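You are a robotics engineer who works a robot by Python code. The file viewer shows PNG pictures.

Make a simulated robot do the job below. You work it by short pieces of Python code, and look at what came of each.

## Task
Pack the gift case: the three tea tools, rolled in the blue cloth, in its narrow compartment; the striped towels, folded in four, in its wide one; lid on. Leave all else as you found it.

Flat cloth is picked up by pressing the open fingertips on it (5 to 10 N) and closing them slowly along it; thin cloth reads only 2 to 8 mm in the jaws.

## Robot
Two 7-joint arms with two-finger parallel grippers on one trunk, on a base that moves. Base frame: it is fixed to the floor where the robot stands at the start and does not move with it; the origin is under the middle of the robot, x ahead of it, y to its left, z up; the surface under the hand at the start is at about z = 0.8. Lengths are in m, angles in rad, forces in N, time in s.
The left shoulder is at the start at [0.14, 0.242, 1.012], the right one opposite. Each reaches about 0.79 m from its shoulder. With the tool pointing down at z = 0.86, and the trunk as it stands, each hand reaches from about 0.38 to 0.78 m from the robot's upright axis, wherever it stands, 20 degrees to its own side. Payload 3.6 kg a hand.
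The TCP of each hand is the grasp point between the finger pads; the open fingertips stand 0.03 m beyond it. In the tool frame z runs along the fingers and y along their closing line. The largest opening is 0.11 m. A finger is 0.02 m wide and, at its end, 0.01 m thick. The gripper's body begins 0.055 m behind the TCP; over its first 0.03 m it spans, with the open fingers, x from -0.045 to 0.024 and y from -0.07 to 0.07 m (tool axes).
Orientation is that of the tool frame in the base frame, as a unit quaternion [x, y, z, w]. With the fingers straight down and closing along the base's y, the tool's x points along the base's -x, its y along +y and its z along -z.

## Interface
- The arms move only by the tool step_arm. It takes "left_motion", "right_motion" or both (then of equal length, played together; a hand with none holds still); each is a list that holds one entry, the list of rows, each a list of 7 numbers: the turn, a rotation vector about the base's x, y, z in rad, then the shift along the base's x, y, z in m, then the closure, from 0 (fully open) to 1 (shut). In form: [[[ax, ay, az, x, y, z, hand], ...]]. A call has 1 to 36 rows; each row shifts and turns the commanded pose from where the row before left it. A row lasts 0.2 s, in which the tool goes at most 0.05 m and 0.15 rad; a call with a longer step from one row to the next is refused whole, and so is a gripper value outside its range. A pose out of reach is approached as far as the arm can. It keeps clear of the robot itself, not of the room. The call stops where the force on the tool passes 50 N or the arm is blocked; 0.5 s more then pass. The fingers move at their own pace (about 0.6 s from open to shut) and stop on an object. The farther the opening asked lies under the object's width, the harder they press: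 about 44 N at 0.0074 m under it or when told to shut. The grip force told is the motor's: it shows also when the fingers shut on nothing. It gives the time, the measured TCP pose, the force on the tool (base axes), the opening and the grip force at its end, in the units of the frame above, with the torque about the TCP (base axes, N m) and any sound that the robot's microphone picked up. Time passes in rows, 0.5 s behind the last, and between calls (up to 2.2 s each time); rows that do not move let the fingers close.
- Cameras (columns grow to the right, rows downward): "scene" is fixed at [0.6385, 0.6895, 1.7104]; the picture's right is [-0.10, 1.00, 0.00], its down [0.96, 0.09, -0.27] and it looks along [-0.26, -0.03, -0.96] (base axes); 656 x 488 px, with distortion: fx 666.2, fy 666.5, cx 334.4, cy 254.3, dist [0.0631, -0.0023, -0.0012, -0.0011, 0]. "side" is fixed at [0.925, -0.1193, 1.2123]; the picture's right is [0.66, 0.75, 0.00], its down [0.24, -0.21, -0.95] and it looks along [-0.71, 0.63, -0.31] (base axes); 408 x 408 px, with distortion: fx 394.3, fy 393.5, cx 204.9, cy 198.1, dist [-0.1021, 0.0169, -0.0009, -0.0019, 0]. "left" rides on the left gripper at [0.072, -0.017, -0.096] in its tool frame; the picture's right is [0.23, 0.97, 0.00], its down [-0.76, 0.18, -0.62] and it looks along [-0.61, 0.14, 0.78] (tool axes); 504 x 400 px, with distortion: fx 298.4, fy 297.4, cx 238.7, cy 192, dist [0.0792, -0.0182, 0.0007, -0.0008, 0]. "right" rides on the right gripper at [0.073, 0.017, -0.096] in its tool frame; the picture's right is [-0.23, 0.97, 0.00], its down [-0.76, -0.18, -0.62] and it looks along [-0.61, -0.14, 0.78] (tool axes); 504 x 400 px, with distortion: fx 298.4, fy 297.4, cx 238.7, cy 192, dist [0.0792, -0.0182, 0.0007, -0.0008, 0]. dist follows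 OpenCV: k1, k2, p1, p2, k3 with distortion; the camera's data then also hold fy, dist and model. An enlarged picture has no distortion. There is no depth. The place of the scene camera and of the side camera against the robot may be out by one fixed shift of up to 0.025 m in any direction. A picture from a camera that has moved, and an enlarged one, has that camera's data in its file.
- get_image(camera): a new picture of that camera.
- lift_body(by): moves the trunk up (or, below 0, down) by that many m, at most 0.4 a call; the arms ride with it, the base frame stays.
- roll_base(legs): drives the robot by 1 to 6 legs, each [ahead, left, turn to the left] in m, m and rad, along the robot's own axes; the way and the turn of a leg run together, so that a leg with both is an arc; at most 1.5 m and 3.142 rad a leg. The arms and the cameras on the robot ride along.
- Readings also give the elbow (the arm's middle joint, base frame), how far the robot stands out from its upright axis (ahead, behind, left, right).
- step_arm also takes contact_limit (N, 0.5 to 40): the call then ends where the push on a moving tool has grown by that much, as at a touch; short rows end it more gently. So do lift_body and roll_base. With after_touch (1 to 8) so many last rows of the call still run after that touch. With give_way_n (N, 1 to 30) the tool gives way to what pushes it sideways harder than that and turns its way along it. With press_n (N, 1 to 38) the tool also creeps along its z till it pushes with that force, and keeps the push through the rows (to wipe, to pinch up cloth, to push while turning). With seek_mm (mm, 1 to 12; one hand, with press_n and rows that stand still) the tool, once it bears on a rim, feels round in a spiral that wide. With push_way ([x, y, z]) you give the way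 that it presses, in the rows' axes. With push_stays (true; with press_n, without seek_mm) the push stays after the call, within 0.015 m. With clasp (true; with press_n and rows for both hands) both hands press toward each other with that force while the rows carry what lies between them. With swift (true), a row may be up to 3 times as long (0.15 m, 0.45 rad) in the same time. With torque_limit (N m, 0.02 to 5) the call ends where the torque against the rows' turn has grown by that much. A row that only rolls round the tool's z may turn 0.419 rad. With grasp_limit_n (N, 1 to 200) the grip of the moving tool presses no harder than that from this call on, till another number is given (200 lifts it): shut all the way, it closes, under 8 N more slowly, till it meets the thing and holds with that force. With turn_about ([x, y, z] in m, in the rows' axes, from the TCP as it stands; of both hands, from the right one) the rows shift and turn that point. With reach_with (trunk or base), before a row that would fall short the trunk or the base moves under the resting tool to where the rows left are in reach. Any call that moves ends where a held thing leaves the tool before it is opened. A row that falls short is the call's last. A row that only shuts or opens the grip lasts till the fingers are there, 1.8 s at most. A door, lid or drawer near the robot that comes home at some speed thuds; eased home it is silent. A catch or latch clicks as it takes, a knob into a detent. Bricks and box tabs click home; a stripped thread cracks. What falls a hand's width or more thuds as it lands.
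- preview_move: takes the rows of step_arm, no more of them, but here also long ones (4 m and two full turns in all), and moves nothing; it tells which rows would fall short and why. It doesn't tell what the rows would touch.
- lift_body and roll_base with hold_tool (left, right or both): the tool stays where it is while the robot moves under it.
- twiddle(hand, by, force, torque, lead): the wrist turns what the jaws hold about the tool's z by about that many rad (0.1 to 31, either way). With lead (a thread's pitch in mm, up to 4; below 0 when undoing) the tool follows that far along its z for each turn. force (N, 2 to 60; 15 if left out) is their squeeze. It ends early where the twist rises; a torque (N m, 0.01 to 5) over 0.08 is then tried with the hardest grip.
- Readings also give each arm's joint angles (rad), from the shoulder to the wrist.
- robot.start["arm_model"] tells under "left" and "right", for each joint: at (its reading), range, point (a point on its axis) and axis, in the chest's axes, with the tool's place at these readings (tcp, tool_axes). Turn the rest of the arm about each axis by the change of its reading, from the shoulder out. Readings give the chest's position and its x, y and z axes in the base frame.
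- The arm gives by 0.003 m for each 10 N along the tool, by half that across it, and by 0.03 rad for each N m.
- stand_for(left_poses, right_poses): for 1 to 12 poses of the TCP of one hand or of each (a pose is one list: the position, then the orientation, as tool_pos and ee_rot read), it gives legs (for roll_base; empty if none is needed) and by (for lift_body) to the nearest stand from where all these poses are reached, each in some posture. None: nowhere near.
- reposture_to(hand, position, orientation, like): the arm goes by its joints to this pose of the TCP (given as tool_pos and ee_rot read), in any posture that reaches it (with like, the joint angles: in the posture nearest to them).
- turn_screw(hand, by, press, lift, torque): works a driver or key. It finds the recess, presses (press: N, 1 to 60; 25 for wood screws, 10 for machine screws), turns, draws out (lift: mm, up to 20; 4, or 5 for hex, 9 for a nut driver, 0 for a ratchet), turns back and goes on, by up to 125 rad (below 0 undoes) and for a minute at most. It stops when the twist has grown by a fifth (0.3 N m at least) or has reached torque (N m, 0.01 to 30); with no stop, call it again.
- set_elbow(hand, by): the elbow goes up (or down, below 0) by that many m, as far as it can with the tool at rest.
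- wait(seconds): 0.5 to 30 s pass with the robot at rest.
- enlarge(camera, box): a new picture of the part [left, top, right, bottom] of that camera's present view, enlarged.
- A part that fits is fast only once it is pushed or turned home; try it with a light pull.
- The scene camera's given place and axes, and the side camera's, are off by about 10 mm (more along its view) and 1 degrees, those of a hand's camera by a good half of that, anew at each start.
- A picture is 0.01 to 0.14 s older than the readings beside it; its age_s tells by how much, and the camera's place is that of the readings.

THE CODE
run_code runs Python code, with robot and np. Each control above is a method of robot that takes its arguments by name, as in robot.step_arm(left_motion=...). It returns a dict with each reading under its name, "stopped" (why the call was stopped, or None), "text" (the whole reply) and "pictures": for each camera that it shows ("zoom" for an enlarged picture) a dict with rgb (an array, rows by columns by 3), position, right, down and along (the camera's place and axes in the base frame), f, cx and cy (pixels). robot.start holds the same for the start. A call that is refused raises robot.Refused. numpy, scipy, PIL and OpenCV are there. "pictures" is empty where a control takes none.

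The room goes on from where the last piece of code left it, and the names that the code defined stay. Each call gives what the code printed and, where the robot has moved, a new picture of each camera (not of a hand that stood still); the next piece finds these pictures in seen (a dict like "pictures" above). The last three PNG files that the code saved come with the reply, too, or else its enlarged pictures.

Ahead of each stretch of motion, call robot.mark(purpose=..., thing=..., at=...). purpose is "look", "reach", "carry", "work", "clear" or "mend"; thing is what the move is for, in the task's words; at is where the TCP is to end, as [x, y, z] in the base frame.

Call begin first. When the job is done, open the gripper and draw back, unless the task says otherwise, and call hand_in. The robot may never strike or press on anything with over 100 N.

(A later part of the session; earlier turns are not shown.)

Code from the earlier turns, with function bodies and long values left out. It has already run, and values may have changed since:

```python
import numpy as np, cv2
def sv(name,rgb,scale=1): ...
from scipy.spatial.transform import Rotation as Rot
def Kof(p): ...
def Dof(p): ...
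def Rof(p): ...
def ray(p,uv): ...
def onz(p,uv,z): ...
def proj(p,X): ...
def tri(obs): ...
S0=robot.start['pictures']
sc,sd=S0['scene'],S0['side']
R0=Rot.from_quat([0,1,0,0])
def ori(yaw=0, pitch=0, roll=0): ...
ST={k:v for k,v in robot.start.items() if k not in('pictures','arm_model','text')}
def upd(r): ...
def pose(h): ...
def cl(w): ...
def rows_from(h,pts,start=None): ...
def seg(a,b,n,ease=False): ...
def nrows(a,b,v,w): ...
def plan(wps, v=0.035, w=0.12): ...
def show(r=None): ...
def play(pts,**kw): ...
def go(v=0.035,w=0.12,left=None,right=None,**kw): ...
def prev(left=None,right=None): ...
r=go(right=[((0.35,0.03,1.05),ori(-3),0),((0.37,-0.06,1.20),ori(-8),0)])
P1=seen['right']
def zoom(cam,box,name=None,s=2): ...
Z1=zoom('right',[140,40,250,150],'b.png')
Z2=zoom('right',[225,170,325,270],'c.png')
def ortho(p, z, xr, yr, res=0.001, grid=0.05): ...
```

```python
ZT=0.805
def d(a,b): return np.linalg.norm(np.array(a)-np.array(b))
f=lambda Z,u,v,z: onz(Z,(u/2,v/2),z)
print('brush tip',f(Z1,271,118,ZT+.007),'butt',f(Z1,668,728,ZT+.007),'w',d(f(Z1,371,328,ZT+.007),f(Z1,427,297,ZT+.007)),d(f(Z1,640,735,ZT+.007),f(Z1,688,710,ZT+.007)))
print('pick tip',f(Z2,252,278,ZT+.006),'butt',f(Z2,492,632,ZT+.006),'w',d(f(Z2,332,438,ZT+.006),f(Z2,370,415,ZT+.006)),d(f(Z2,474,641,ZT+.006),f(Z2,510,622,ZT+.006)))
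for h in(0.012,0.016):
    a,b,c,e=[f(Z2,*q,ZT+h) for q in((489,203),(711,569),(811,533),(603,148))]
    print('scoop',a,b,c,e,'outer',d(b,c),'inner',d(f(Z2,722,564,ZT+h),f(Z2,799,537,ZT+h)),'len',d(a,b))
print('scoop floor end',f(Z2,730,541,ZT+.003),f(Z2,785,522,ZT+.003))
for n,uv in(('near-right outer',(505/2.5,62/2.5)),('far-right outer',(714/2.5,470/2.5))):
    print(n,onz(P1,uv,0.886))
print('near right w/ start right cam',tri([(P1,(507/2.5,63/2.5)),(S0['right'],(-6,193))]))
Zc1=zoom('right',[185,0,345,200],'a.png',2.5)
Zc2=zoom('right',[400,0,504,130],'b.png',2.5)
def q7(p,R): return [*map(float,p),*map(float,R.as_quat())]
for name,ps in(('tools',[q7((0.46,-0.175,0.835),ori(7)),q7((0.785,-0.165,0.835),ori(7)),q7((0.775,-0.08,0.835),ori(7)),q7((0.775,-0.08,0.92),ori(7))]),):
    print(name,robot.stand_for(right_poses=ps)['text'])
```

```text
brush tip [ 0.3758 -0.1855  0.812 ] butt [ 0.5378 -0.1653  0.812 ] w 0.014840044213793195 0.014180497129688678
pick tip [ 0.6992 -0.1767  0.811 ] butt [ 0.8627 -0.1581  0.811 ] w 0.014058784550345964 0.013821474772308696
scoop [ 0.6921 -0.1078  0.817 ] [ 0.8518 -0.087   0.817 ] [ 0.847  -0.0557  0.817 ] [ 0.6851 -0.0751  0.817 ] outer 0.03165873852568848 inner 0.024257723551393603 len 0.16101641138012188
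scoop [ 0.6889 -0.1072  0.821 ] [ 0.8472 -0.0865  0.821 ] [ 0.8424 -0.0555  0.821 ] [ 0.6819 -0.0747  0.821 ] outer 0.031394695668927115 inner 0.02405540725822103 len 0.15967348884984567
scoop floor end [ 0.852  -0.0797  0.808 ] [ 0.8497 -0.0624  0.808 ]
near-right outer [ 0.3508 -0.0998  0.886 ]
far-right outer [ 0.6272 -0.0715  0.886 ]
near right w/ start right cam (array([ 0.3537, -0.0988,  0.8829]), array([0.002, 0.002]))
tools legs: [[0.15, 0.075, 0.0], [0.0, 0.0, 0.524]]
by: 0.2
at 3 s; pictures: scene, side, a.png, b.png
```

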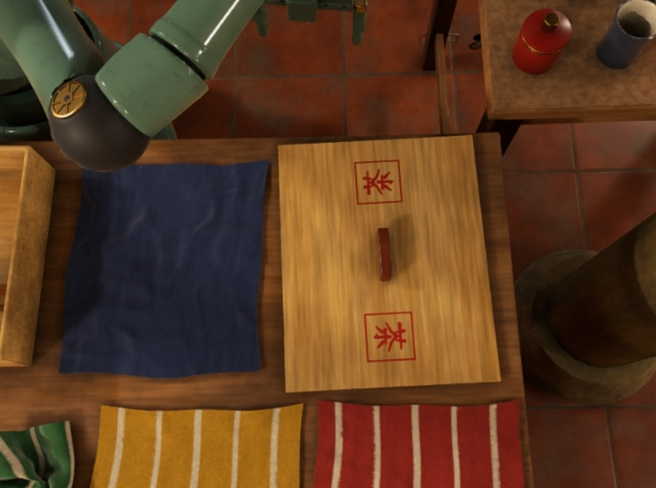

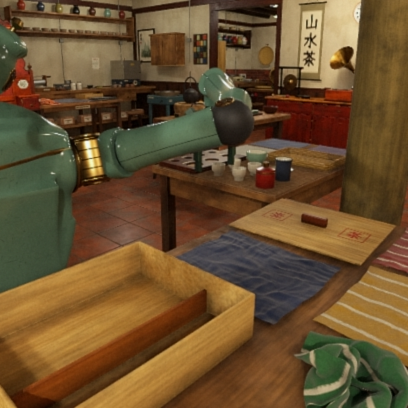

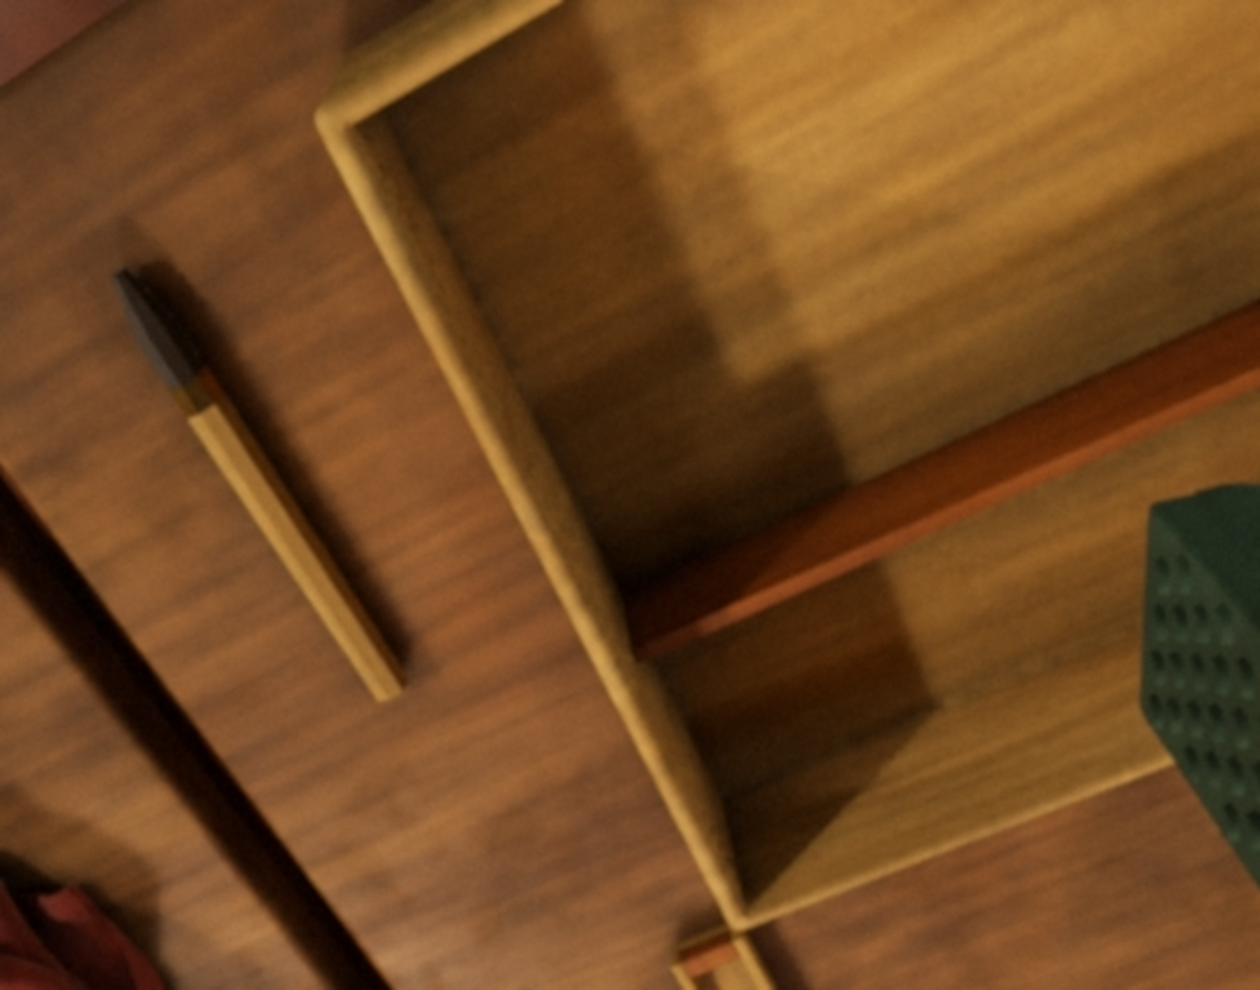

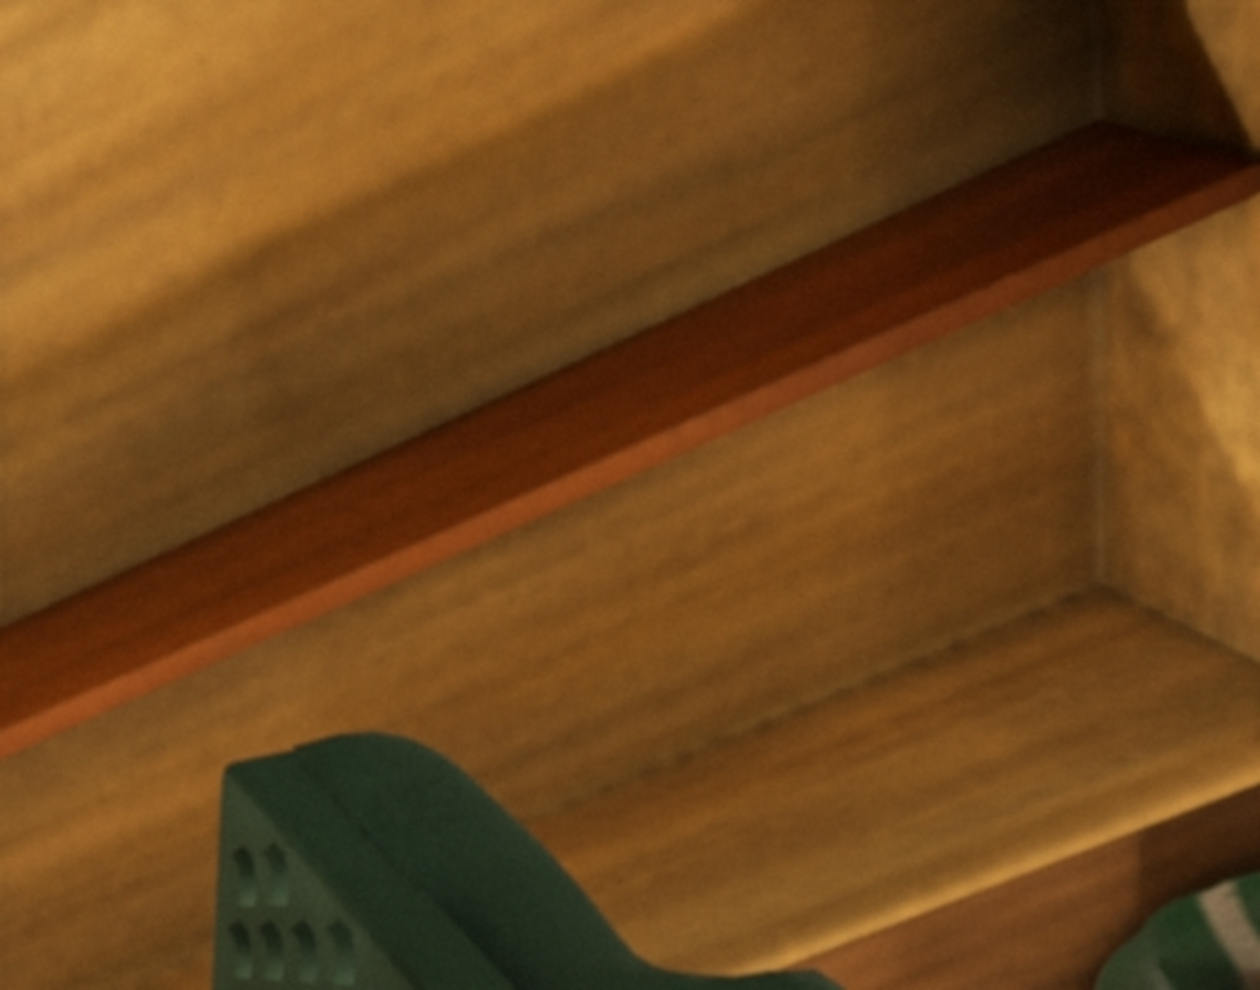

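```python
AM=robot.start['arm_model']
def fk_chest(h,q):
    m=AM[h];R=np.eye(3);t=np.zeros(3);pts=[]
    for i in range(7):
        a=np.array(m['axis'][i]);a=a/np.linalg.norm(a);c=np.array(m['point'][i]);pts.append(R@c+t)
        Ri=Rot.from_rotvec(a*(q[i]-m['at'][i])).as_matrix()
        t=R@(c-Ri@c)+t;R=R@Ri
    return R@np.array(m['tcp'])+t,R@np.array(m['tool_axes']).T,np.array(pts)
def chest(): return np.array(ST['chest position']),np.array(ST['chest axes']).T
def fk(h,q,ch=None):
    c,C=ch if ch else chest();p,R,pts=fk_chest(h,q);return c+C@p,C@R,pts@C.T+c
p,R,pts=fk('right',ST['right_joint angles']);print(p,pose('right')[0],(Rot.from_matrix(R)*pose('right')[1].inv()).magnitude());print(pts,ST['right_joint angles'])
print(ST['chest position'],ST['chest axes'],ST['stands out'])
for nm,ps in (('pick 0',[((0.46,-0.175,0.92),ori(7),0),((0.785,-0.167,0.90),ori(7),0),((0.785,-0.167,0.835),ori(7),0)]),
 ('pick 20',[((0.46,-0.175,0.92),ori(7,20),0),((0.775,-0.167,0.90),ori(7,20),0),((0.775,-0.167,0.835),ori(7,20),0)]),
 ('pick 30',[((0.45,-0.175,0.835),ori(7,30),0),((0.45,-0.175,0.92),ori(7,30),0),((0.765,-0.167,0.90),ori(7,30),0),((0.765,-0.167,0.835),ori(7,30),0),((0.755,-0.08,0.835),ori(7,30),0)]),
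 ('towel far',[((0.9,-0.2,0.835),ori(0,35),0)])):
    print('--',nm);prev(right=ps)
for ps in ([q7((0.785,-0.165,0.835),ori(7))],[q7((0.93,-0.165,0.835),ori(0))],[q7((0.93,-0.165,0.835),ori(0,30))]):
    print(robot.stand_for(right_poses=ps)['text'])
```

```text
[ 0.3686 -0.061   1.2009] [ 0.369  -0.0606  1.2006] 0.0005752838958249125
[[ 0.14   -0.1736  1.0113]
 [ 0.14   -0.2417  1.0112]
 [ 0.1944 -0.2712  1.0816]
 [ 0.3229 -0.3129  1.2556]
 [ 0.3489 -0.2398  1.3133]
 [ 0.3685 -0.0611  1.3909]
 [ 0.3685 -0.0611  1.3359]] [2.827, 0.321, -1.407, 1.503, -1.731, 2.609, -2.616]
[0.1218, 0.0003, 1.0177] [[0.9414, 0.0, -0.3373], [0.0, 1.0, -0.0001], [0.3373, 0.0001, 0.9414]] [0.44, 0.27, 0.67, 0.38]
-- pick 0
right hand would fall short: row 2, 3 (row 2: joint 7 at its end (1 is at the shoulder); short by 0.151 m and 0.0 rad; no clear posture reaches the last pose from here; it does with the base 0.1 m ahead and 0.0 to the left; it does with the tool turned by [0.07, -0.524, 0.0] rad about the base axes; with reach_with the robot looks for a place from which the rows are in reach)
-- pick 20
right hand would fall short: row 2, 3 (row 2: joint 7 at its end (1 is at the shoulder); short by 0.023 m and 0.0 rad; another posture of the arm reaches the last pose; with reach_with the robot looks for a place from which the rows are in reach)
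-- pick 30
right hand would fall short: row 1, 2 (row 1: joint 4 at its end (1 is at the shoulder); short by 0.074 m and 0.105 rad; another posture of the arm reaches the last pose; with reach_with the robot looks for a place from which the rows are in reach)
-- towel far
right hand would fall short: row 1 (row 1: joint 7 at its end (1 is at the shoulder); short by 0.095 m and 0.087 rad; no clear posture reaches the last pose from here; it does with the base 0.1 m ahead and 0.0 to the left; with reach_with the robot looks for a place from which the rows are in reach)
legs: [[0.075, -0.075, 0.0], [0.0, 0.0, 0.524]]
by: 0.0
legs: None
by: None
legs: [[0.075, -0.15, 0.0], [0.0, 0.0, 1.047]]
by: 0.0
at 3 s; pictures: scene, side
```

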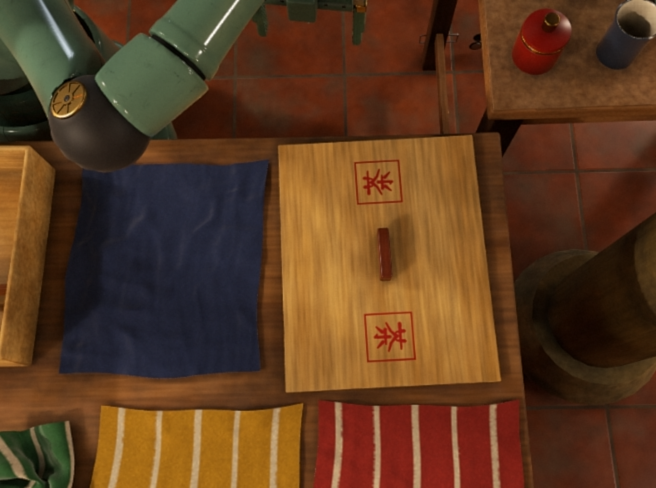

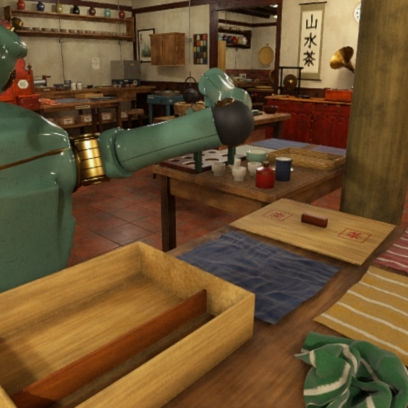

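```python
from scipy.optimize import least_squares
TH=np.radians(6.8)
U=np.array([np.cos(TH),np.sin(TH),0]);V=np.array([-np.sin(TH),np.cos(TH),0]);Zv=np.array([0,0,1.])
def T(u,v,z): return U*u+V*v+Zv*z
def uv(p): p=np.array(p);return np.stack([p@U,p@V,p[...,2]],-1)
def tool(yaw,tilt=0,tdir=0):
    # yaw: of the hand about z (deg, base; 0 = camera on the -x side); then fingers tilted by `tilt` toward heading tdir (deg, base)
    a=np.radians(tdir);ax=np.array([np.sin(a),-np.cos(a),0])
    return Rot.from_rotvec(ax*np.radians(tilt))*Rot.from_euler('z',yaw,degrees=True)*R0
print(tool(0,30,0).apply([0,0,1]),tool(0,30,90).apply([0,0,1]))
def chest_at(bx,by,hd,c=None,C=None):
    if c is None: c=np.array([0.1218,0.0,1.018]);C=Rot.from_euler('y',0.343).as_matrix()
    Rz=Rot.from_euler('z',hd,degrees=True).as_matrix();return Rz@c+np.array([bx,by,0]),Rz@C
RNG={h:np.array(AM[h]['range']) for h in('left','right')}
def ik(h,p,R,q0,ch=None,wreg=0.01):
    Rm=R.as_matrix();q0=np.clip(np.array(q0,float),RNG[h][:,0]+0.031,RNG[h][:,1]-0.031)
    def res(q):
        a,B,pts=fk(h,q,ch)
        return np.r_[(a-p)*10,Rot.from_matrix(B@Rm.T).as_rotvec()*2,(q-q0)*wreg]
    s=least_squares(res,q0,bounds=(RNG[h][:,0]+0.03,RNG[h][:,1]-0.03),max_nfev=60)
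    a,B,pts=fk(h,s.x,ch)
    return s.x,np.linalg.norm(a-p),Rot.from_matrix(B@Rm.T).magnitude(),pts
def chain(h,poses,q0,ch=None,verbose=True):
    q=np.array(q0,float);p0,B,_=fk(h,q,ch);cur=(p0,Rot.from_matrix(B),0);worst=0
    for p,R in poses:
        nx=(np.array(p),R,0);w=0
        for a,Q,_ in seg(cur,nx,nrows(cur,nx,0.08,0.35)):
            q,ep,er,pts=ik(h,a,Q,q,ch);w=max(w,ep+er*0.1)
        cur=nx;worst=max(worst,w)
        if verbose: print(np.round(p,3),'err %.3f'%w,'q',np.round(q,2),'elb',np.round(pts[3],2),'d %.2f'%np.linalg.norm(pts[5]-pts[1]))
    return q,worst
for b in((0.0,0.15,7),(0.02,0.19,7)):
    ch=chest_at(*b);print('base',b)
    q=ST['right_joint angles'];t=20
    ps=[((0.55,-0.03,1.05),tool(-90,10,7)),((0.77,-0.083,0.90),tool(-173,t,7)),((0.77,-0.083,0.835),tool(-173,t,7)),((0.72,-0.03,0.97),tool(-163,t,17)),((0.464,0.445,0.95),tool(-83,t,97)),((0.464,0.445,0.835),tool(-83,t,97)),
       ((0.464,0.445,0.97),tool(-83,t,97)),((0.77,-0.167,0.90),tool(-173,t,7)),((0.77,-0.167,0.835),tool(-173,t,7)),((0.46,-0.175,0.95),tool(-173,0,7)),((0.46,-0.175,0.835),tool(-173,0,7)),((0.464,0.445,0.95),tool(-83,0,97)),((0.464,0.445,0.835),tool(-83,0,97))]
    chain('right',ps,q,ch)
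```

```text
[ 0.5    0.    -0.866] [ 0.     0.5   -0.866]
base (0.0, 0.15, 7)
[ 0.55 -0.03  1.05] err 0.000 q [ 2.38  0.86 -1.43  1.81 -2.19  2.39 -1.35] elb [ 0.39 -0.27  1.12] d 0.42
[ 0.77  -0.083  0.9  ] err 0.000 q [ 1.84  0.65 -1.17  1.1  -2.52  1.86 -0.2 ] elb [ 0.45 -0.21  1.  ] d 0.54
[ 0.77  -0.083  0.835] err 0.000 q [ 1.7   0.66 -1.14  1.14 -2.52  1.73 -0.13] elb [ 0.45 -0.21  0.97] d 0.54
[ 0.72 -0.03  0.97] err 0.000 q [ 1.97  0.67 -1.2   1.33 -2.47  2.04 -0.25] elb [ 0.45 -0.21  1.04] d 0.51
[0.464 0.445 0.95 ] err 0.000 q [ 2.16 -0.37 -1.47  0.97 -1.8   1.63 -0.7 ] elb [0.42 0.1  1.08] d 0.56
[0.464 0.445 0.835] err 0.000 q [ 1.93 -0.35 -1.59  1.07 -1.9   1.44 -0.58] elb [0.43 0.09 1.02] d 0.55
[0.464 0.445 0.97 ] err 0.001 q [ 2.28 -0.37 -1.57  0.94 -1.6   1.57 -0.71] elb [0.41 0.1  1.11] d 0.56
[ 0.77  -0.167  0.9  ] err 0.000 q [ 2.18  0.79 -1.85  1.03 -1.87  1.48 -0.2 ] elb [ 0.42 -0.24  1.07] d 0.55
[ 0.77  -0.167  0.835] err 0.000 q [ 2.05  0.81 -1.84  1.07 -1.87  1.34 -0.12] elb [ 0.43 -0.25  1.04] d 0.55
[ 0.46  -0.175  0.95 ] err 0.000 q [ 2.67  1.43 -1.91  2.16 -2.13  2.34 -0.11] elb [ 0.26 -0.37  1.05] d 0.33
[ 0.46  -0.175  0.835] err 0.000 q [ 2.44  1.51 -2.07  2.26 -2.15  1.92  0.12] elb [ 0.25 -0.38  1.02] d 0.31
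[0.464 0.445 0.95 ] err 0.049 q [ 2.26 -0.37 -1.57  1.02 -1.8   1.78 -0.73] elb [0.41 0.1  1.11] d 0.55
[0.464 0.445 0.835] err 0.045 q [ 1.95 -0.37 -1.57  1.08 -2.08  1.72 -0.65] elb [0.43 0.1  1.02] d 0.55
base (0.02, 0.19, 7)
[ 0.55 -0.03  1.05] err 0.000 q [ 2.42  1.   -1.45  1.89 -2.19  2.42 -1.42] elb [ 0.38 -0.26  1.11] d 0.40
[ 0.77  -0.083  0.9  ] err 0.000 q [ 1.84  0.79 -1.2   1.23 -2.45  1.85 -0.2 ] elb [ 0.45 -0.21  1.  ] d 0.52
[ 0.77  -0.083  0.835] err 0.000 q [ 1.69  0.8  -1.17  1.25 -2.45  1.71 -0.12] elb [ 0.44 -0.21  0.97] d 0.52
[ 0.72 -0.03  0.97] err 0.000 q [ 1.98  0.81 -1.22  1.44 -2.41  2.03 -0.25] elb [ 0.45 -0.21  1.04] d 0.49
[0.464 0.445 0.95 ] err 0.000 q [ 1.98 -0.25 -1.24  1.29 -2.18  1.86 -0.62] elb [0.47 0.11 1.04] d 0.51
[0.464 0.445 0.835] err 0.000 q [ 1.74 -0.21 -1.37  1.37 -2.3   1.7  -0.54] elb [0.47 0.1  0.96] d 0.50
[0.464 0.445 0.97 ] err 0.000 q [ 2.02 -0.26 -1.22  1.26 -2.16  1.89 -0.64] elb [0.47 0.11 1.05] d 0.52
[ 0.77  -0.167  0.9  ] err 0.000 q [ 1.83  0.89 -1.16  1.11 -2.41  1.82 -0.4 ] elb [ 0.43 -0.23  1.  ] d 0.54
[ 0.77  -0.167  0.835] err 0.000 q [ 1.67  0.9  -1.13  1.14 -2.38  1.67 -0.32] elb [ 0.43 -0.23  0.97] d 0.54
[ 0.46  -0.175  0.95 ] err 0.000 q [ 1.89  1.57 -1.07  2.17 -2.32  2.56 -0.37] elb [ 0.25 -0.34  1.02] d 0.33
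[ 0.46  -0.175  0.835] err 0.000 q [ 1.74  1.67 -1.36  2.27 -2.16  1.94 -0.03] elb [ 0.23 -0.34  1.02] d 0.31
[0.464 0.445 0.95 ] err 0.016 q [ 2.28 -0.37 -1.57  1.05 -1.83  1.91 -0.75] elb [0.43 0.14 1.11] d 0.55
[0.464 0.445 0.835] err 0.013 q [ 1.95 -0.37 -1.57  1.13 -2.13  1.86 -0.66] elb [0.45 0.14 1.02] d 0.54
at 3 s; pictures: none, as the robot has not moved
```

```python
for vv in (0.2,0.5):
  for uu in (0.76,0.82,0.86,0.90,0.94,0.98):
    r=robot.stand_for(left_poses=[q7(T(uu,vv+0.13,0.84),tool(-173,0,7))],right_poses=[q7(T(uu,vv-0.13,0.84),tool(-173,0,7))])
    L=r['legs']
    print(vv,uu,L,r['by'], None if not L else np.round(uv([L[0][0],L[0][1],0]),3))
```

```text
0.2 0.76 [[0.15, 0.375, 0.0]] 0.2 [0.193 0.355 0.   ]
0.2 0.82 None None None
0.2 0.86 None None None
0.2 0.9 None None None
0.2 0.94 None None None
0.2 0.98 None None None
0.5 0.76 [[0.15, 0.525, 0.0]] 0.2 [0.211 0.504 0.   ]
0.5 0.82 None None None
0.5 0.86 None None None
0.5 0.9 None None None
0.5 0.94 None None None
0.5 0.98 None None None
at 3 s; pictures: scene, side
```

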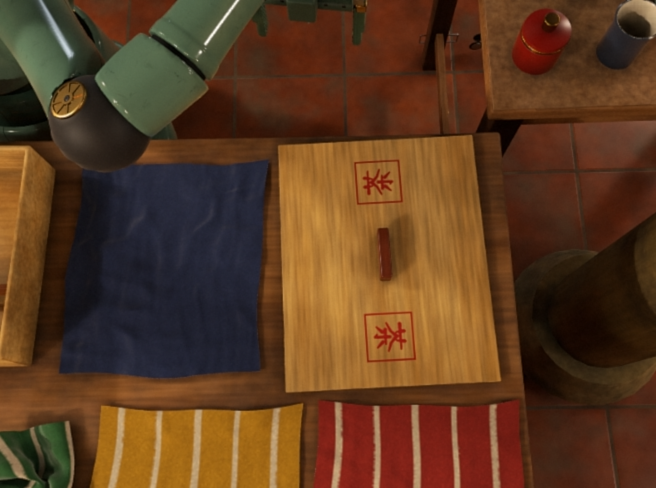

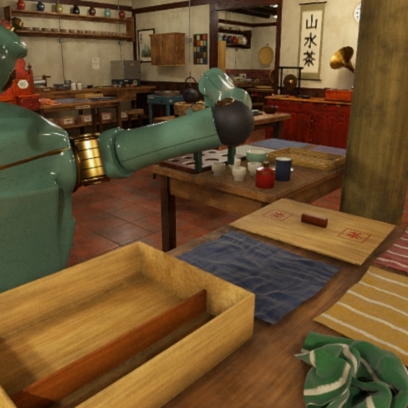

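```python
print('caddy knob',tri([(sc,(551,19)),(sd,(798/3,487/3))]))
print('blue cup rim',tri([(sc,(638,19)),(sd,(851/3,476/3))]))
print('rear table corner',tri([(sc,(488,112)),(sd,(800/3,598/3))]))
for n,px in (('cup1',(655,525)),('cup2',(716,540)),('tray corner',(585,520)),('table left corner',(460,503))):
    print(n,onz(sd,np.array(px)/3,0.77))
ch=chest_at(0.01,0.20,8)
q=ST['left_joint angles'];p,B,_=fk('left',q,ch);print(p)
chain('left',[((0.25,0.80,1.03),tool(-30)),((0.42,0.70,1.03),tool(-83))],q,ch)
print('cloth work')
for ub in(-0.06,-0.02,0.03):
    b=T(ub,0.385,0);ch=chest_at(b[0],b[1],7);print(ub)
    chain('left',[(T(0.5,0.6,1.03),tool(-83)),(T(0.61,0.46,0.835),tool(-83)),(T(0.47,0.46,0.87),tool(-83)),(T(0.33,0.46,0.835),tool(-83)),(T(0.33,0.46,0.835),tool(-83,20,187)),(T(0.48,0.46,0.98),tool(-83)),(T(0.62,0.46,0.85),tool(-83,25,187))],q,ch)
    chain('right',[(T(0.61,0.31,0.835),tool(-263)),(T(0.47,0.31,0.87),tool(-263)),(T(0.33,0.31,0.835),tool(-263)),(T(0.33,0.31,0.835),tool(-263,20,187)),(T(0.48,0.31,0.98),tool(-263)),(T(0.62,0.31,0.85),tool(-263,25,187))],[1.83,0.89,-1.16,1.11,-2.41,1.82,-0.4],ch)
```

```text
caddy knob (array([0.0539, 0.9336, 0.8982]), array([0.0015, 0.0015]))
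blue cup rim (array([0.0394, 1.0537, 0.8913]), array([0.0012, 0.0012]))
rear table corner (array([0.1311, 0.8704, 0.7893]), array([0.0104, 0.0104]))
cup1 [-0.2765  1.0182  0.77  ]
cup2 [-0.1625  1.0265  0.77  ]
tray corner [-0.3651  0.9605  0.77  ]
table left corner [-0.5735  0.8821  0.77  ]
[0.0718 0.8159 0.9667]
[0.25 0.8  1.03] err 0.000 q [ 2.33  0.09  1.19  1.79  0.29  2.23 -0.33] elb [0.38 0.55 1.15] d 0.42
[0.42 0.7  1.03] err 0.000 q [ 2.38 -0.34  1.46  1.69  0.31  2.21 -0.66] elb [0.39 0.42 1.15] d 0.44
cloth work
-0.06
[0.425 0.655 1.03 ] err 0.098 q [ 2.87 -0.37  2.54  1.36  0.06  1.9   0.5 ] elb [0.2  0.56 1.24] d 0.50
[0.551 0.529 0.835] err 0.067 q [ 2.03 -0.37  2.54  0.24 -0.    1.96  1.16] elb [0.31 0.57 1.02] d 0.60
[0.412 0.512 0.87 ] err 0.142 q [ 2.01 -0.37  2.54  0.06 -0.49  2.74  0.74] elb [0.31 0.57 1.02] d 0.60
[0.273 0.496 0.835] err 0.268 q [ 1.83 -0.37  2.54  0.06 -0.52  2.83  0.67] elb [0.31 0.57 0.96] d 0.60
[0.273 0.496 0.835] err 0.233 q [ 1.76 -0.37  2.54  0.06 -0.46  2.83  0.68] elb [0.3  0.57 0.94] d 0.60
[0.422 0.514 0.98 ] err 0.205 q [ 2.25 -0.37  2.54  0.09 -0.52  2.83  0.64] elb [0.3  0.57 1.09] d 0.60
[0.561 0.53  0.85 ] err 0.072 q [ 2.02 -0.32  2.52  0.19 -0.11  2.34  0.92] elb [0.31 0.59 1.02] d 0.60
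[0.569 0.38  0.835] err 0.000 q [ 1.72  0.12 -1.1   1.   -2.83  2.31  1.5 ] elb [0.37 0.18 0.96] d 0.56
[0.43  0.363 0.87 ] err 0.000 q [ 1.66  0.36 -1.1   1.77 -2.82  2.62  1.81] elb [0.37 0.1  0.95] d 0.43
[0.291 0.347 0.835] err 0.000 q [ 1.51  0.4  -1.14  2.3  -2.83  2.69  2.22] elb [0.35 0.09 0.91] d 0.30
[0.291 0.347 0.835] err 0.000 q [ 1.45  0.38 -1.06  2.08 -2.63  2.75  2.08] elb [0.35 0.09 0.89] d 0.36
[0.44  0.365 0.98 ] err 0.000 q [ 1.99  0.34 -1.16  1.6  -2.61  2.68  1.74] elb [0.37 0.11 1.05] d 0.46
[0.579 0.381 0.85 ] err 0.031 q [ 1.92 -0.17 -1.38  0.19 -2.58  2.5   0.98] elb [0.35 0.27 1.02] d 0.60
-0.02
[0.425 0.655 1.03 ] err 0.082 q [ 2.94 -0.37  2.54  1.48  0.05  1.91  0.42] elb [0.23 0.56 1.25] d 0.48
[0.551 0.529 0.835] err 0.095 q [ 1.96 -0.35  2.44  0.06 -0.07  2.21  1.1 ] elb [0.35 0.58 1.  ] d 0.60
[0.412 0.512 0.87 ] err 0.178 q [ 1.99 -0.37  2.54  0.06 -0.55  2.83  0.66] elb [0.35 0.58 1.01] d 0.60
[0.273 0.496 0.835] err 0.305 q [ 1.78 -0.37  2.54  0.06 -0.5   2.83  0.67] elb [0.34 0.58 0.95] d 0.60
[0.273 0.496 0.835] err 0.271 q [ 1.71 -0.37  2.54  0.06 -0.44  2.83  0.69] elb [0.34 0.57 0.93] d 0.60
[0.422 0.514 0.98 ] err 0.245 q [ 2.29 -0.37  2.54  0.18 -0.48  2.83  0.6 ] elb [0.34 0.57 1.1 ] d 0.60
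[0.561 0.53  0.85 ] err 0.110 q [ 2.01 -0.34  2.53  0.19 -0.25  2.5   0.82] elb [0.35 0.59 1.02] d 0.60
[0.569 0.38  0.835] err 0.000 q [ 1.67  0.22 -1.11  1.28 -2.83  2.39  1.61] elb [0.41 0.15 0.95] d 0.52
[0.43  0.363 0.87 ] err 0.000 q [ 1.64  0.38 -1.09  1.93 -2.82  2.67  1.9 ] elb [0.4  0.1  0.94] d 0.39
[0.291 0.347 0.835] err 0.000 q [ 1.5   0.36 -1.16  2.42 -2.83  2.74  2.34] elb [0.39 0.11 0.9 ] d 0.27
[0.291 0.347 0.835] err 0.000 q [ 1.39  0.37 -1.05  2.22 -2.63  2.77  2.2 ] elb [0.38 0.1  0.87] d 0.32
[0.44  0.365 0.98 ] err 0.000 q [ 1.97  0.37 -1.12  1.77 -2.58  2.72  1.85] elb [0.41 0.11 1.04] d 0.43
[0.579 0.381 0.85 ] err 0.000 q [ 1.92 -0.16 -1.51  0.24 -2.55  2.65  0.91] elb [0.39 0.27 1.02] d 0.60
0.03
[0.425 0.655 1.03 ] err 0.092 q [ 2.94 -0.37  2.54  1.55 -0.03  1.99  0.35] elb [0.28 0.57 1.25] d 0.47
[0.551 0.529 0.835] err 0.131 q [ 1.95 -0.37  2.54  0.06 -0.27  2.38  1.01] elb [0.4  0.58 1.  ] d 0.60
[0.412 0.512 0.87 ] err 0.226 q [ 1.96 -0.37  2.54  0.06 -0.52  2.83  0.67] elb [0.4  0.58 1.  ] d 0.60
[0.273 0.496 0.835] err 0.352 q [ 1.71 -0.37  2.54  0.06 -0.48  2.83  0.68] elb [0.39 0.58 0.93] d 0.60
[0.273 0.496 0.835] err 0.317 q [ 1.62 -0.37  2.54  0.06 -0.42  2.83  0.69] elb [0.38 0.58 0.9 ] d 0.60
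[0.422 0.514 0.98 ] err 0.294 q [ 2.57 -0.37  2.54  0.85 -0.44  2.83  0.17] elb [0.35 0.58 1.17] d 0.57
[0.561 0.53  0.85 ] err 0.160 q [ 2.01 -0.37  2.54  0.23 -0.41  2.7   0.67] elb [0.4  0.58 1.02] d 0.60
[0.569 0.38  0.835] err 0.000 q [ 1.62  0.31 -1.12  1.55 -2.83  2.47  1.73] elb [0.46 0.13 0.94] d 0.47
[0.43  0.363 0.87 ] err 0.000 q [ 1.61  0.39 -1.08  2.12 -2.82  2.74  2.02] elb [0.45 0.1  0.93] d 0.35
[0.291 0.347 0.835] err 0.015 q [ 1.5   0.26 -1.2   2.48 -2.83  2.82  2.48] elb [0.44 0.14 0.9 ] d 0.25
[0.291 0.347 0.835] err 0.000 q [ 1.32  0.32 -1.04  2.37 -2.66  2.82  2.35] elb [0.42 0.12 0.85] d 0.28
[0.44  0.365 0.98 ] err 0.000 q [ 1.94  0.37 -1.06  1.95 -2.55  2.78  1.99] elb [0.46 0.11 1.03] d 0.39
[0.579 0.381 0.85 ] err 0.000 q [ 1.84  0.17 -1.37  0.99 -2.46  2.6   1.41] elb [0.47 0.18 0.99] d 0.56
at 3 s; pictures: none, as the robot has not moved
```

```python
robot.mark(purpose='reach',thing='the tea scoop',at=[0.77,-0.083,0.835])
r=upd(robot.lift_body(by=0.13,hold_tool='right'))
print(r['text'])
```

```text
time: 5.4
left_tool_pos: [0.1477, 0.6018, 1.0952]
left_ee_rot: [0.002, 1.0, -0.003, -0.005]
left_wrist_force: [0.0, -0.1, -0.2]
left_torque: [0.02, 0.0, 0.0]
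left_grip_width: 0.11
left_grip_force: 0.1
left_joint angles: [2.033, 0.435, 1.171, 1.918, 0.475, 2.159, -0.045]
left_elbow: [0.345, 0.3969, 1.227]
right_tool_pos: [0.3701, -0.0605, 1.1993]
right_ee_rot: [0.068, 0.998, 0.002, 0.0]
right_wrist_force: [-0.1, -0.2, -0.4]
right_torque: [0.02, 0.0, 0.01]
right_grip_width: 0.11
right_grip_force: 0.0
right_joint angles: [2.306, 0.396, -1.367, 1.813, -1.794, 2.285, -2.29]
right_elbow: [0.3391, -0.3359, 1.3029]
trunk travel left (down, up): [-0.262, 0.501]
robot x, y, heading: [-0.0004, -0.0016, 0.003]
stands out: [0.43, 0.27, 0.67, 0.4]
chest position: [0.0674, 0.0002, 1.1463]
chest axes: [[0.9824, -0.0001, -0.1866], [0.0, 1.0, -0.0002], [0.1866, 0.0002, 0.9824]]
at 5 s; pictures: scene, left, side
```

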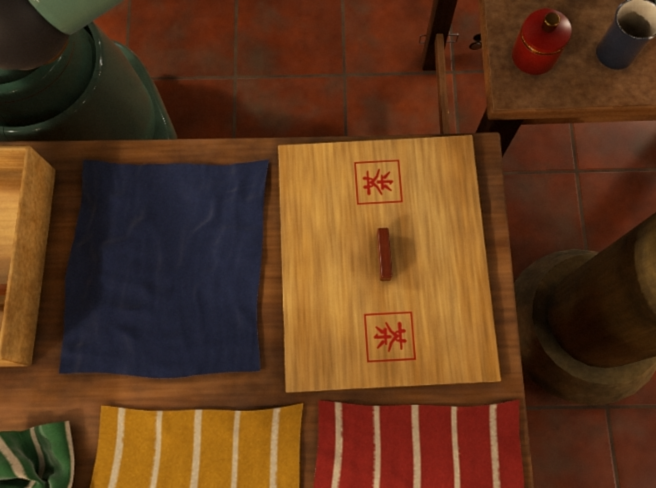

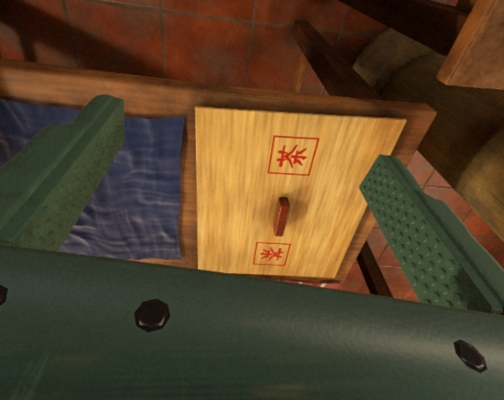

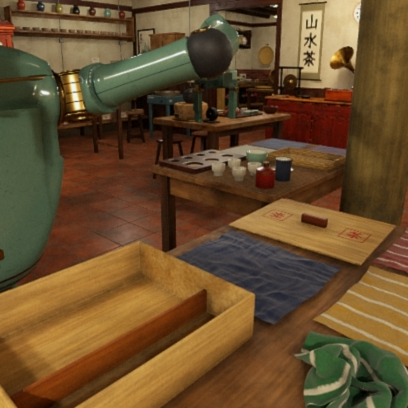

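```python
L1=seen['left'];SC1=seen['scene'];SD1=seen['side']
c0=np.array([0.0678,0.0,1.1463]);C0=np.array(ST['chest axes']).T
def chT(u,v,hd=6.8):
    b=T(u,v,0);return chest_at(b[0],b[1],hd,c0,C0)
rng=np.random.default_rng(0)
def sols(h,p,R,ch,n=40):
    out=[]
    for i in range(n):
        q0=rng.uniform(RNG[h][:,0],RNG[h][:,1]);q,ep,er,pts=ik(h,np.array(p),R,q0,ch,0.002)
        if ep<0.002 and er<0.01: out.append((q,pts))
    out.sort(key=lambda s:-np.min(np.minimum(s[0]-RNG[h][:,0],RNG[h][:,1]-s[0])))
    return out
ch=chT(0.08,0.385)
for q,pts in sols('left',T(0.5,0.47,0.86),tool(-83),ch,50)[:16]: print(np.round(q,2),np.round(uv(pts[3]),2))
for ub,vb,hd in((0.09,0.20,10),(0.10,0.21,15)):
    ch=chT(ub,vb,hd);print('base',T(ub,vb,0))
    q=ST['right_joint angles'];t=20
    ps=[((0.58,0.0,1.05),tool(-90,10,7)),((0.77,-0.083,0.90),tool(-173,t,7)),((0.77,-0.083,0.835),tool(-173,t,7)),((0.72,-0.03,0.97),tool(-163,t,17)),((0.464,0.445,0.95),tool(-83,t,97)),((0.464,0.445,0.835),tool(-83,t,97)),
       ((0.464,0.445,0.97),tool(-83,t,97)),((0.77,-0.167,0.90),tool(-173,t,7)),((0.77,-0.167,0.835),tool(-173,t,7)),((0.46,-0.175,0.95),tool(-173,t,7)),((0.46,-0.175,0.835),tool(-173,t,7)),((0.464,0.445,0.95),tool(-83,t,97)),((0.464,0.445,0.835),tool(-83,t,97))]
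    chain('right',ps,q,ch)
sv('a.png',L1['rgb'],2.5)
```

```text
[ 1.5   0.51 -1.59  1.97  1.9  -1.85  0.49] [0.44 0.75 1.07]
[ 1.25  0.48 -1.31  1.97  1.93 -2.18  0.59] [0.42 0.75 1.01]
[ 1.18  0.46 -1.22  1.97  1.95 -2.3   0.64] [0.42 0.74 0.99]
[ 1.96  0.39 -2.11  1.97  1.92 -1.26  0.32] [0.46 0.72 1.19]
[ 1.5   0.51 -1.58  1.98 -2.42  1.86  2.46] [0.44 0.75 1.07]
[ 1.79  0.46 -1.92  1.98 -2.11  1.48  2.67] [0.46 0.74 1.14]
[ 2.2   0.2  -2.41  1.98 -1.59  0.88  2.84] [0.46 0.67 1.26]
[ 1.2   0.47 -1.24  1.98 -2.83  2.26  2.13] [0.42 0.74 1.  ]
[ 1.2   0.47 -1.24  1.97 -2.83  2.26  2.13] [0.42 0.74 1.  ]
[ 0.95  0.35 -0.95  1.97  2.83  2.78  1.57] [0.39 0.71 0.94]
[ 0.95  0.35 -0.95  1.97  2.83  2.78  1.57] [0.39 0.71 0.94]
[ 0.95  0.35 -0.95  1.97  2.83  2.78  1.57] [0.39 0.71 0.94]
[ 0.95  0.35 -0.95  1.97  2.83  2.78  1.57] [0.39 0.71 0.94]
[ 1.2   0.47 -1.24  1.97 -2.83  2.26  2.13] [0.42 0.74 1.  ]
[ 0.93  0.34 -0.93  1.97  2.77  2.83  1.51] [0.38 0.71 0.93]
[ 0.93  0.34 -0.93  1.97  2.16 -2.83  0.91] [0.38 0.71 0.93]
base [0.0657 0.2092 0.    ]
[0.58 0.   1.05] err 0.000 q [ 1.9   1.1  -1.43  2.03 -2.24  2.08 -1.17] elb [ 0.4  -0.25  1.17] d 0.37
[ 0.77  -0.083  0.9  ] err 0.000 q [ 1.42  0.89 -1.21  1.24 -2.36  1.5  -0.05] elb [ 0.44 -0.2   1.08] d 0.52
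[ 0.77  -0.083  0.835] err 0.000 q [ 1.3   0.84 -1.19  1.16 -2.36  1.35 -0.02] elb [ 0.44 -0.19  1.05] d 0.53
[ 0.72 -0.03  0.97] err 0.000 q [ 1.53  0.97 -1.23  1.57 -2.36  1.69 -0.07] elb [ 0.43 -0.22  1.11] d 0.47
[0.464 0.445 0.95 ] err 0.000 q [ 1.58 -0.09 -1.42  1.48 -2.26  1.63 -0.47] elb [0.48 0.09 1.09] d 0.48
[0.464 0.445 0.835] err 0.000 q [ 1.37 -0.09 -1.53  1.38 -2.36  1.44 -0.47] elb [0.46 0.09 1.03] d 0.50
[0.464 0.445 0.97 ] err 0.000 q [ 1.62 -0.09 -1.4   1.48 -2.24  1.66 -0.48] elb [0.48 0.09 1.1 ] d 0.48
[ 0.77  -0.167  0.9  ] err 0.000 q [ 1.4   0.98 -1.18  1.11 -2.26  1.45 -0.27] elb [ 0.42 -0.22  1.09] d 0.54
[ 0.77  -0.167  0.835] err 0.000 q [ 1.28  0.93 -1.15  1.02 -2.22  1.29 -0.25] elb [ 0.42 -0.21  1.06] d 0.55
[ 0.46  -0.175  0.95 ] err 0.000 q [ 1.22  2.03 -1.25  2.43 -2.06  1.15  0.26] elb [ 0.15 -0.32  1.21] d 0.26
[ 0.46  -0.175  0.835] err 0.000 q [ 1.14  1.84 -1.6   2.32 -2.44  0.87  0.59] elb [ 0.2  -0.33  1.17] d 0.29
[0.464 0.445 0.95 ] err 0.012 q [ 1.53 -0.1  -1.36  1.48 -2.35  1.71 -0.52] elb [0.48 0.1  1.08] d 0.48
[0.464 0.445 0.835] err 0.000 q [ 1.31 -0.09 -1.47  1.38 -2.45  1.51 -0.53] elb [0.46 0.09 1.01] d 0.50
base [0.0744 0.2204 0.    ]
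[0.58 0.   1.05] err 0.000 q [ 1.94  1.3  -1.44  2.14 -2.23  2.1  -1.18] elb [ 0.4  -0.24  1.17] d 0.34
[ 0.77  -0.083  0.9  ] err 0.000 q [ 1.46  1.12 -1.34  1.39 -2.23  1.4   0.03] elb [ 0.44 -0.21  1.1 ] d 0.50
[ 0.77  -0.083  0.835] err 0.000 q [ 1.33  1.07 -1.34  1.31 -2.22  1.23  0.09] elb [ 0.44 -0.2   1.08] d 0.51
[ 0.72 -0.03  0.97] err 0.000 q [ 1.58  1.19 -1.33  1.7  -2.26  1.61 -0.01] elb [ 0.43 -0.22  1.13] d 0.44
[0.464 0.445 0.95 ] err 0.000 q [ 1.63  0.07 -1.48  1.66 -2.21  1.57 -0.32] elb [0.52 0.1  1.1 ] d 0.45
[0.464 0.445 0.835] err 0.000 q [ 1.42  0.07 -1.6   1.57 -2.34  1.39 -0.31] elb [0.5  0.09 1.04] d 0.47
[0.464 0.445 0.97 ] err 0.000 q [ 1.66  0.07 -1.45  1.66 -2.19  1.61 -0.33] elb [0.52 0.1  1.12] d 0.45
[ 0.77  -0.167  0.9  ] err 0.000 q [ 1.43  1.2  -1.32  1.24 -2.1   1.35 -0.2 ] elb [ 0.42 -0.23  1.11] d 0.52
[ 0.77  -0.167  0.835] err 0.000 q [ 1.3   1.15 -1.31  1.16 -2.05  1.17 -0.16] elb [ 0.43 -0.22  1.08] d 0.53
[ 0.46  -0.175  0.95 ] err 0.000 q [ 1.32  2.24 -1.41  2.45 -1.98  1.08  0.14] elb [ 0.14 -0.28  1.22] d 0.26
[ 0.46  -0.175  0.835] err 0.000 q [ 1.37  2.04 -1.86  2.34 -2.39  0.82  0.48] elb [ 0.19 -0.3   1.18] d 0.29
[0.464 0.445 0.95 ] err 0.034 q [ 1.37  0.01 -1.2   1.66 -2.61  1.95 -0.57] elb [0.5  0.11 1.03] d 0.45
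[0.464 0.445 0.835] err 0.000 q [ 1.14  0.03 -1.29  1.57 -2.71  1.72 -0.58] elb [0.47 0.09 0.97] d 0.47
at 5 s; pictures: a.png
```

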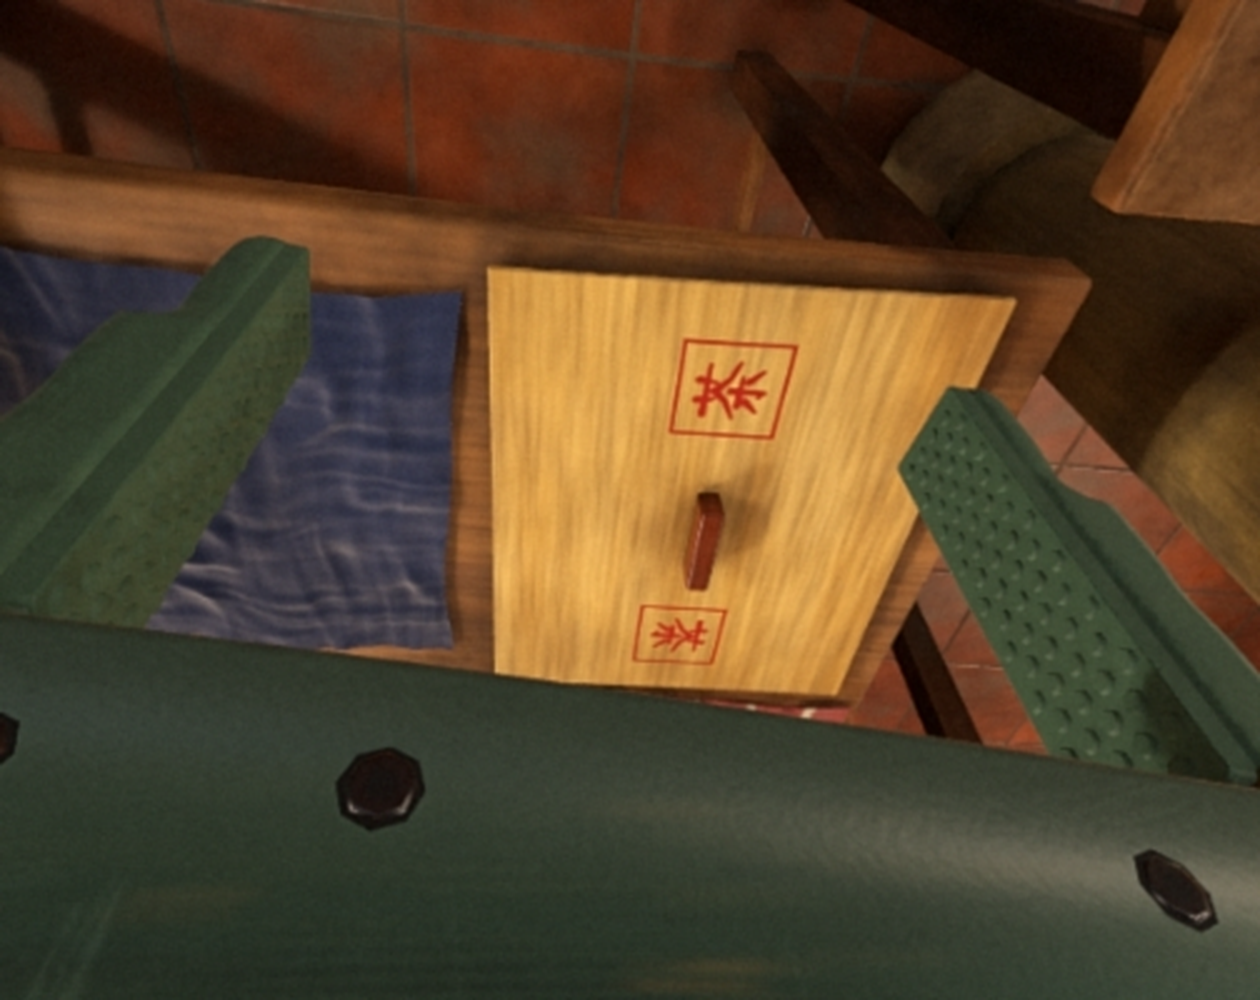

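```python
def drive(u,v,hd,**kw):
    x,y,h=ST['robot x, y, heading'];t=T(u,v,0);dh=np.radians(hd)-h
    dd=Rot.from_euler('z',-(h+dh/2)).apply([t[0]-x,t[1]-y,0])
    k=1 if abs(dh)<1e-4 else (dh/2)/np.sin(dh/2)
    r=upd(robot.roll_base(legs=[[float(dd[0]*k),float(dd[1]*k),float(dh)]],**kw))
    extra=[l for l in r['text'].split('\n') if not any(l.startswith(s) for s in('left_','right_','time','trunk travel','robot x','stands out','chest'))]
    print('>>',extra,r['stopped']);return r
robot.mark(purpose='reach',thing='the tea scoop',at=[0.77,-0.083,0.835])
drive(0.08,0.20,10);show()
prev(right=[((0.58,0.03,1.10),tool(-90,10,7),0.2),((0.75,-0.083,0.96),tool(-173,20,7),0.4),((0.765,-0.083,0.835),tool(-173,20,7),0.4)])
```

```text
>> [] None
left [0.1    0.8301 1.0962] ypr [ 9.6 -0.6 -0.2] F [0.1, 0.2, 0.0] w 0.11 gf 0.0 elb [0.329, 0.6642, 1.2281]
right [0.4306 0.2157 1.2001] ypr [ 1.7 -0.1 -0.1] F [0.1, 0.0, -0.1] w 0.11 gf 0.0 elb [0.4469, -0.0588, 1.3041]
t 7.2 base [0.0559, 0.2126, 0.172] stopped: None
every row is in reach
at 7 s; pictures: scene, right, left, side
```

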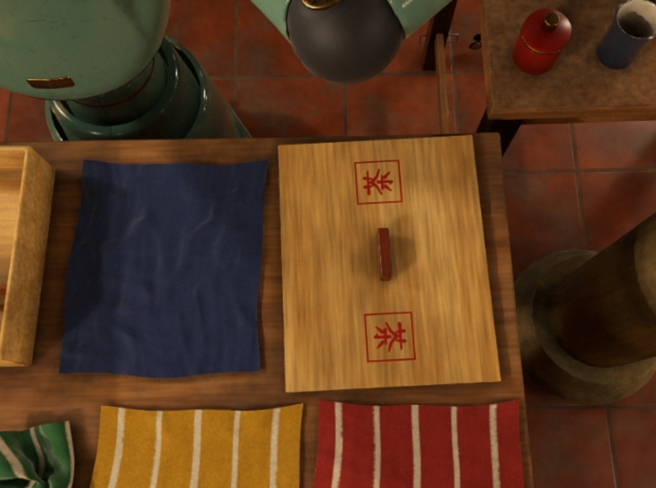

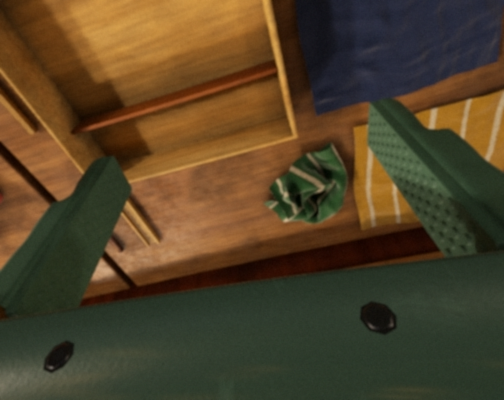

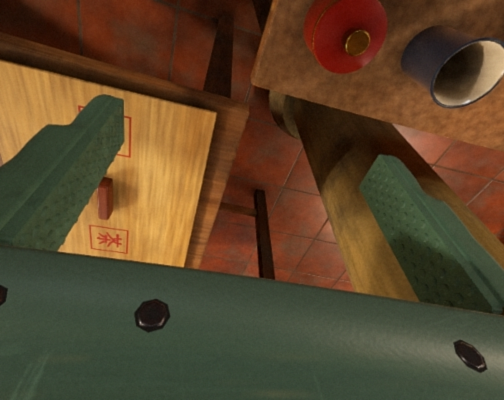

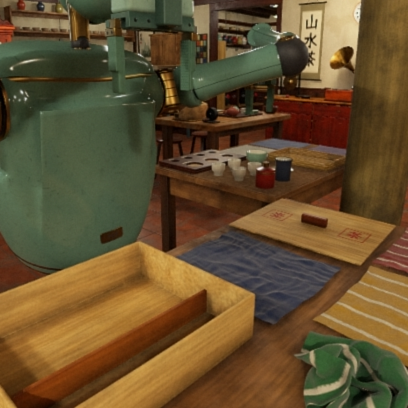

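```python
P2=seen['right'];L2=seen['left']
sv('a.png',ortho(P2,0.805,(0.25,1.1),(-0.3,0.75),0.0008))
Z4=zoom('right',[240,110,380,240],'b.png',2.5)
Z5=zoom('right',[10,80,180,270],'c.png',2.5)
```

```text
at 7 s; pictures: a.png, b.png, c.png
```

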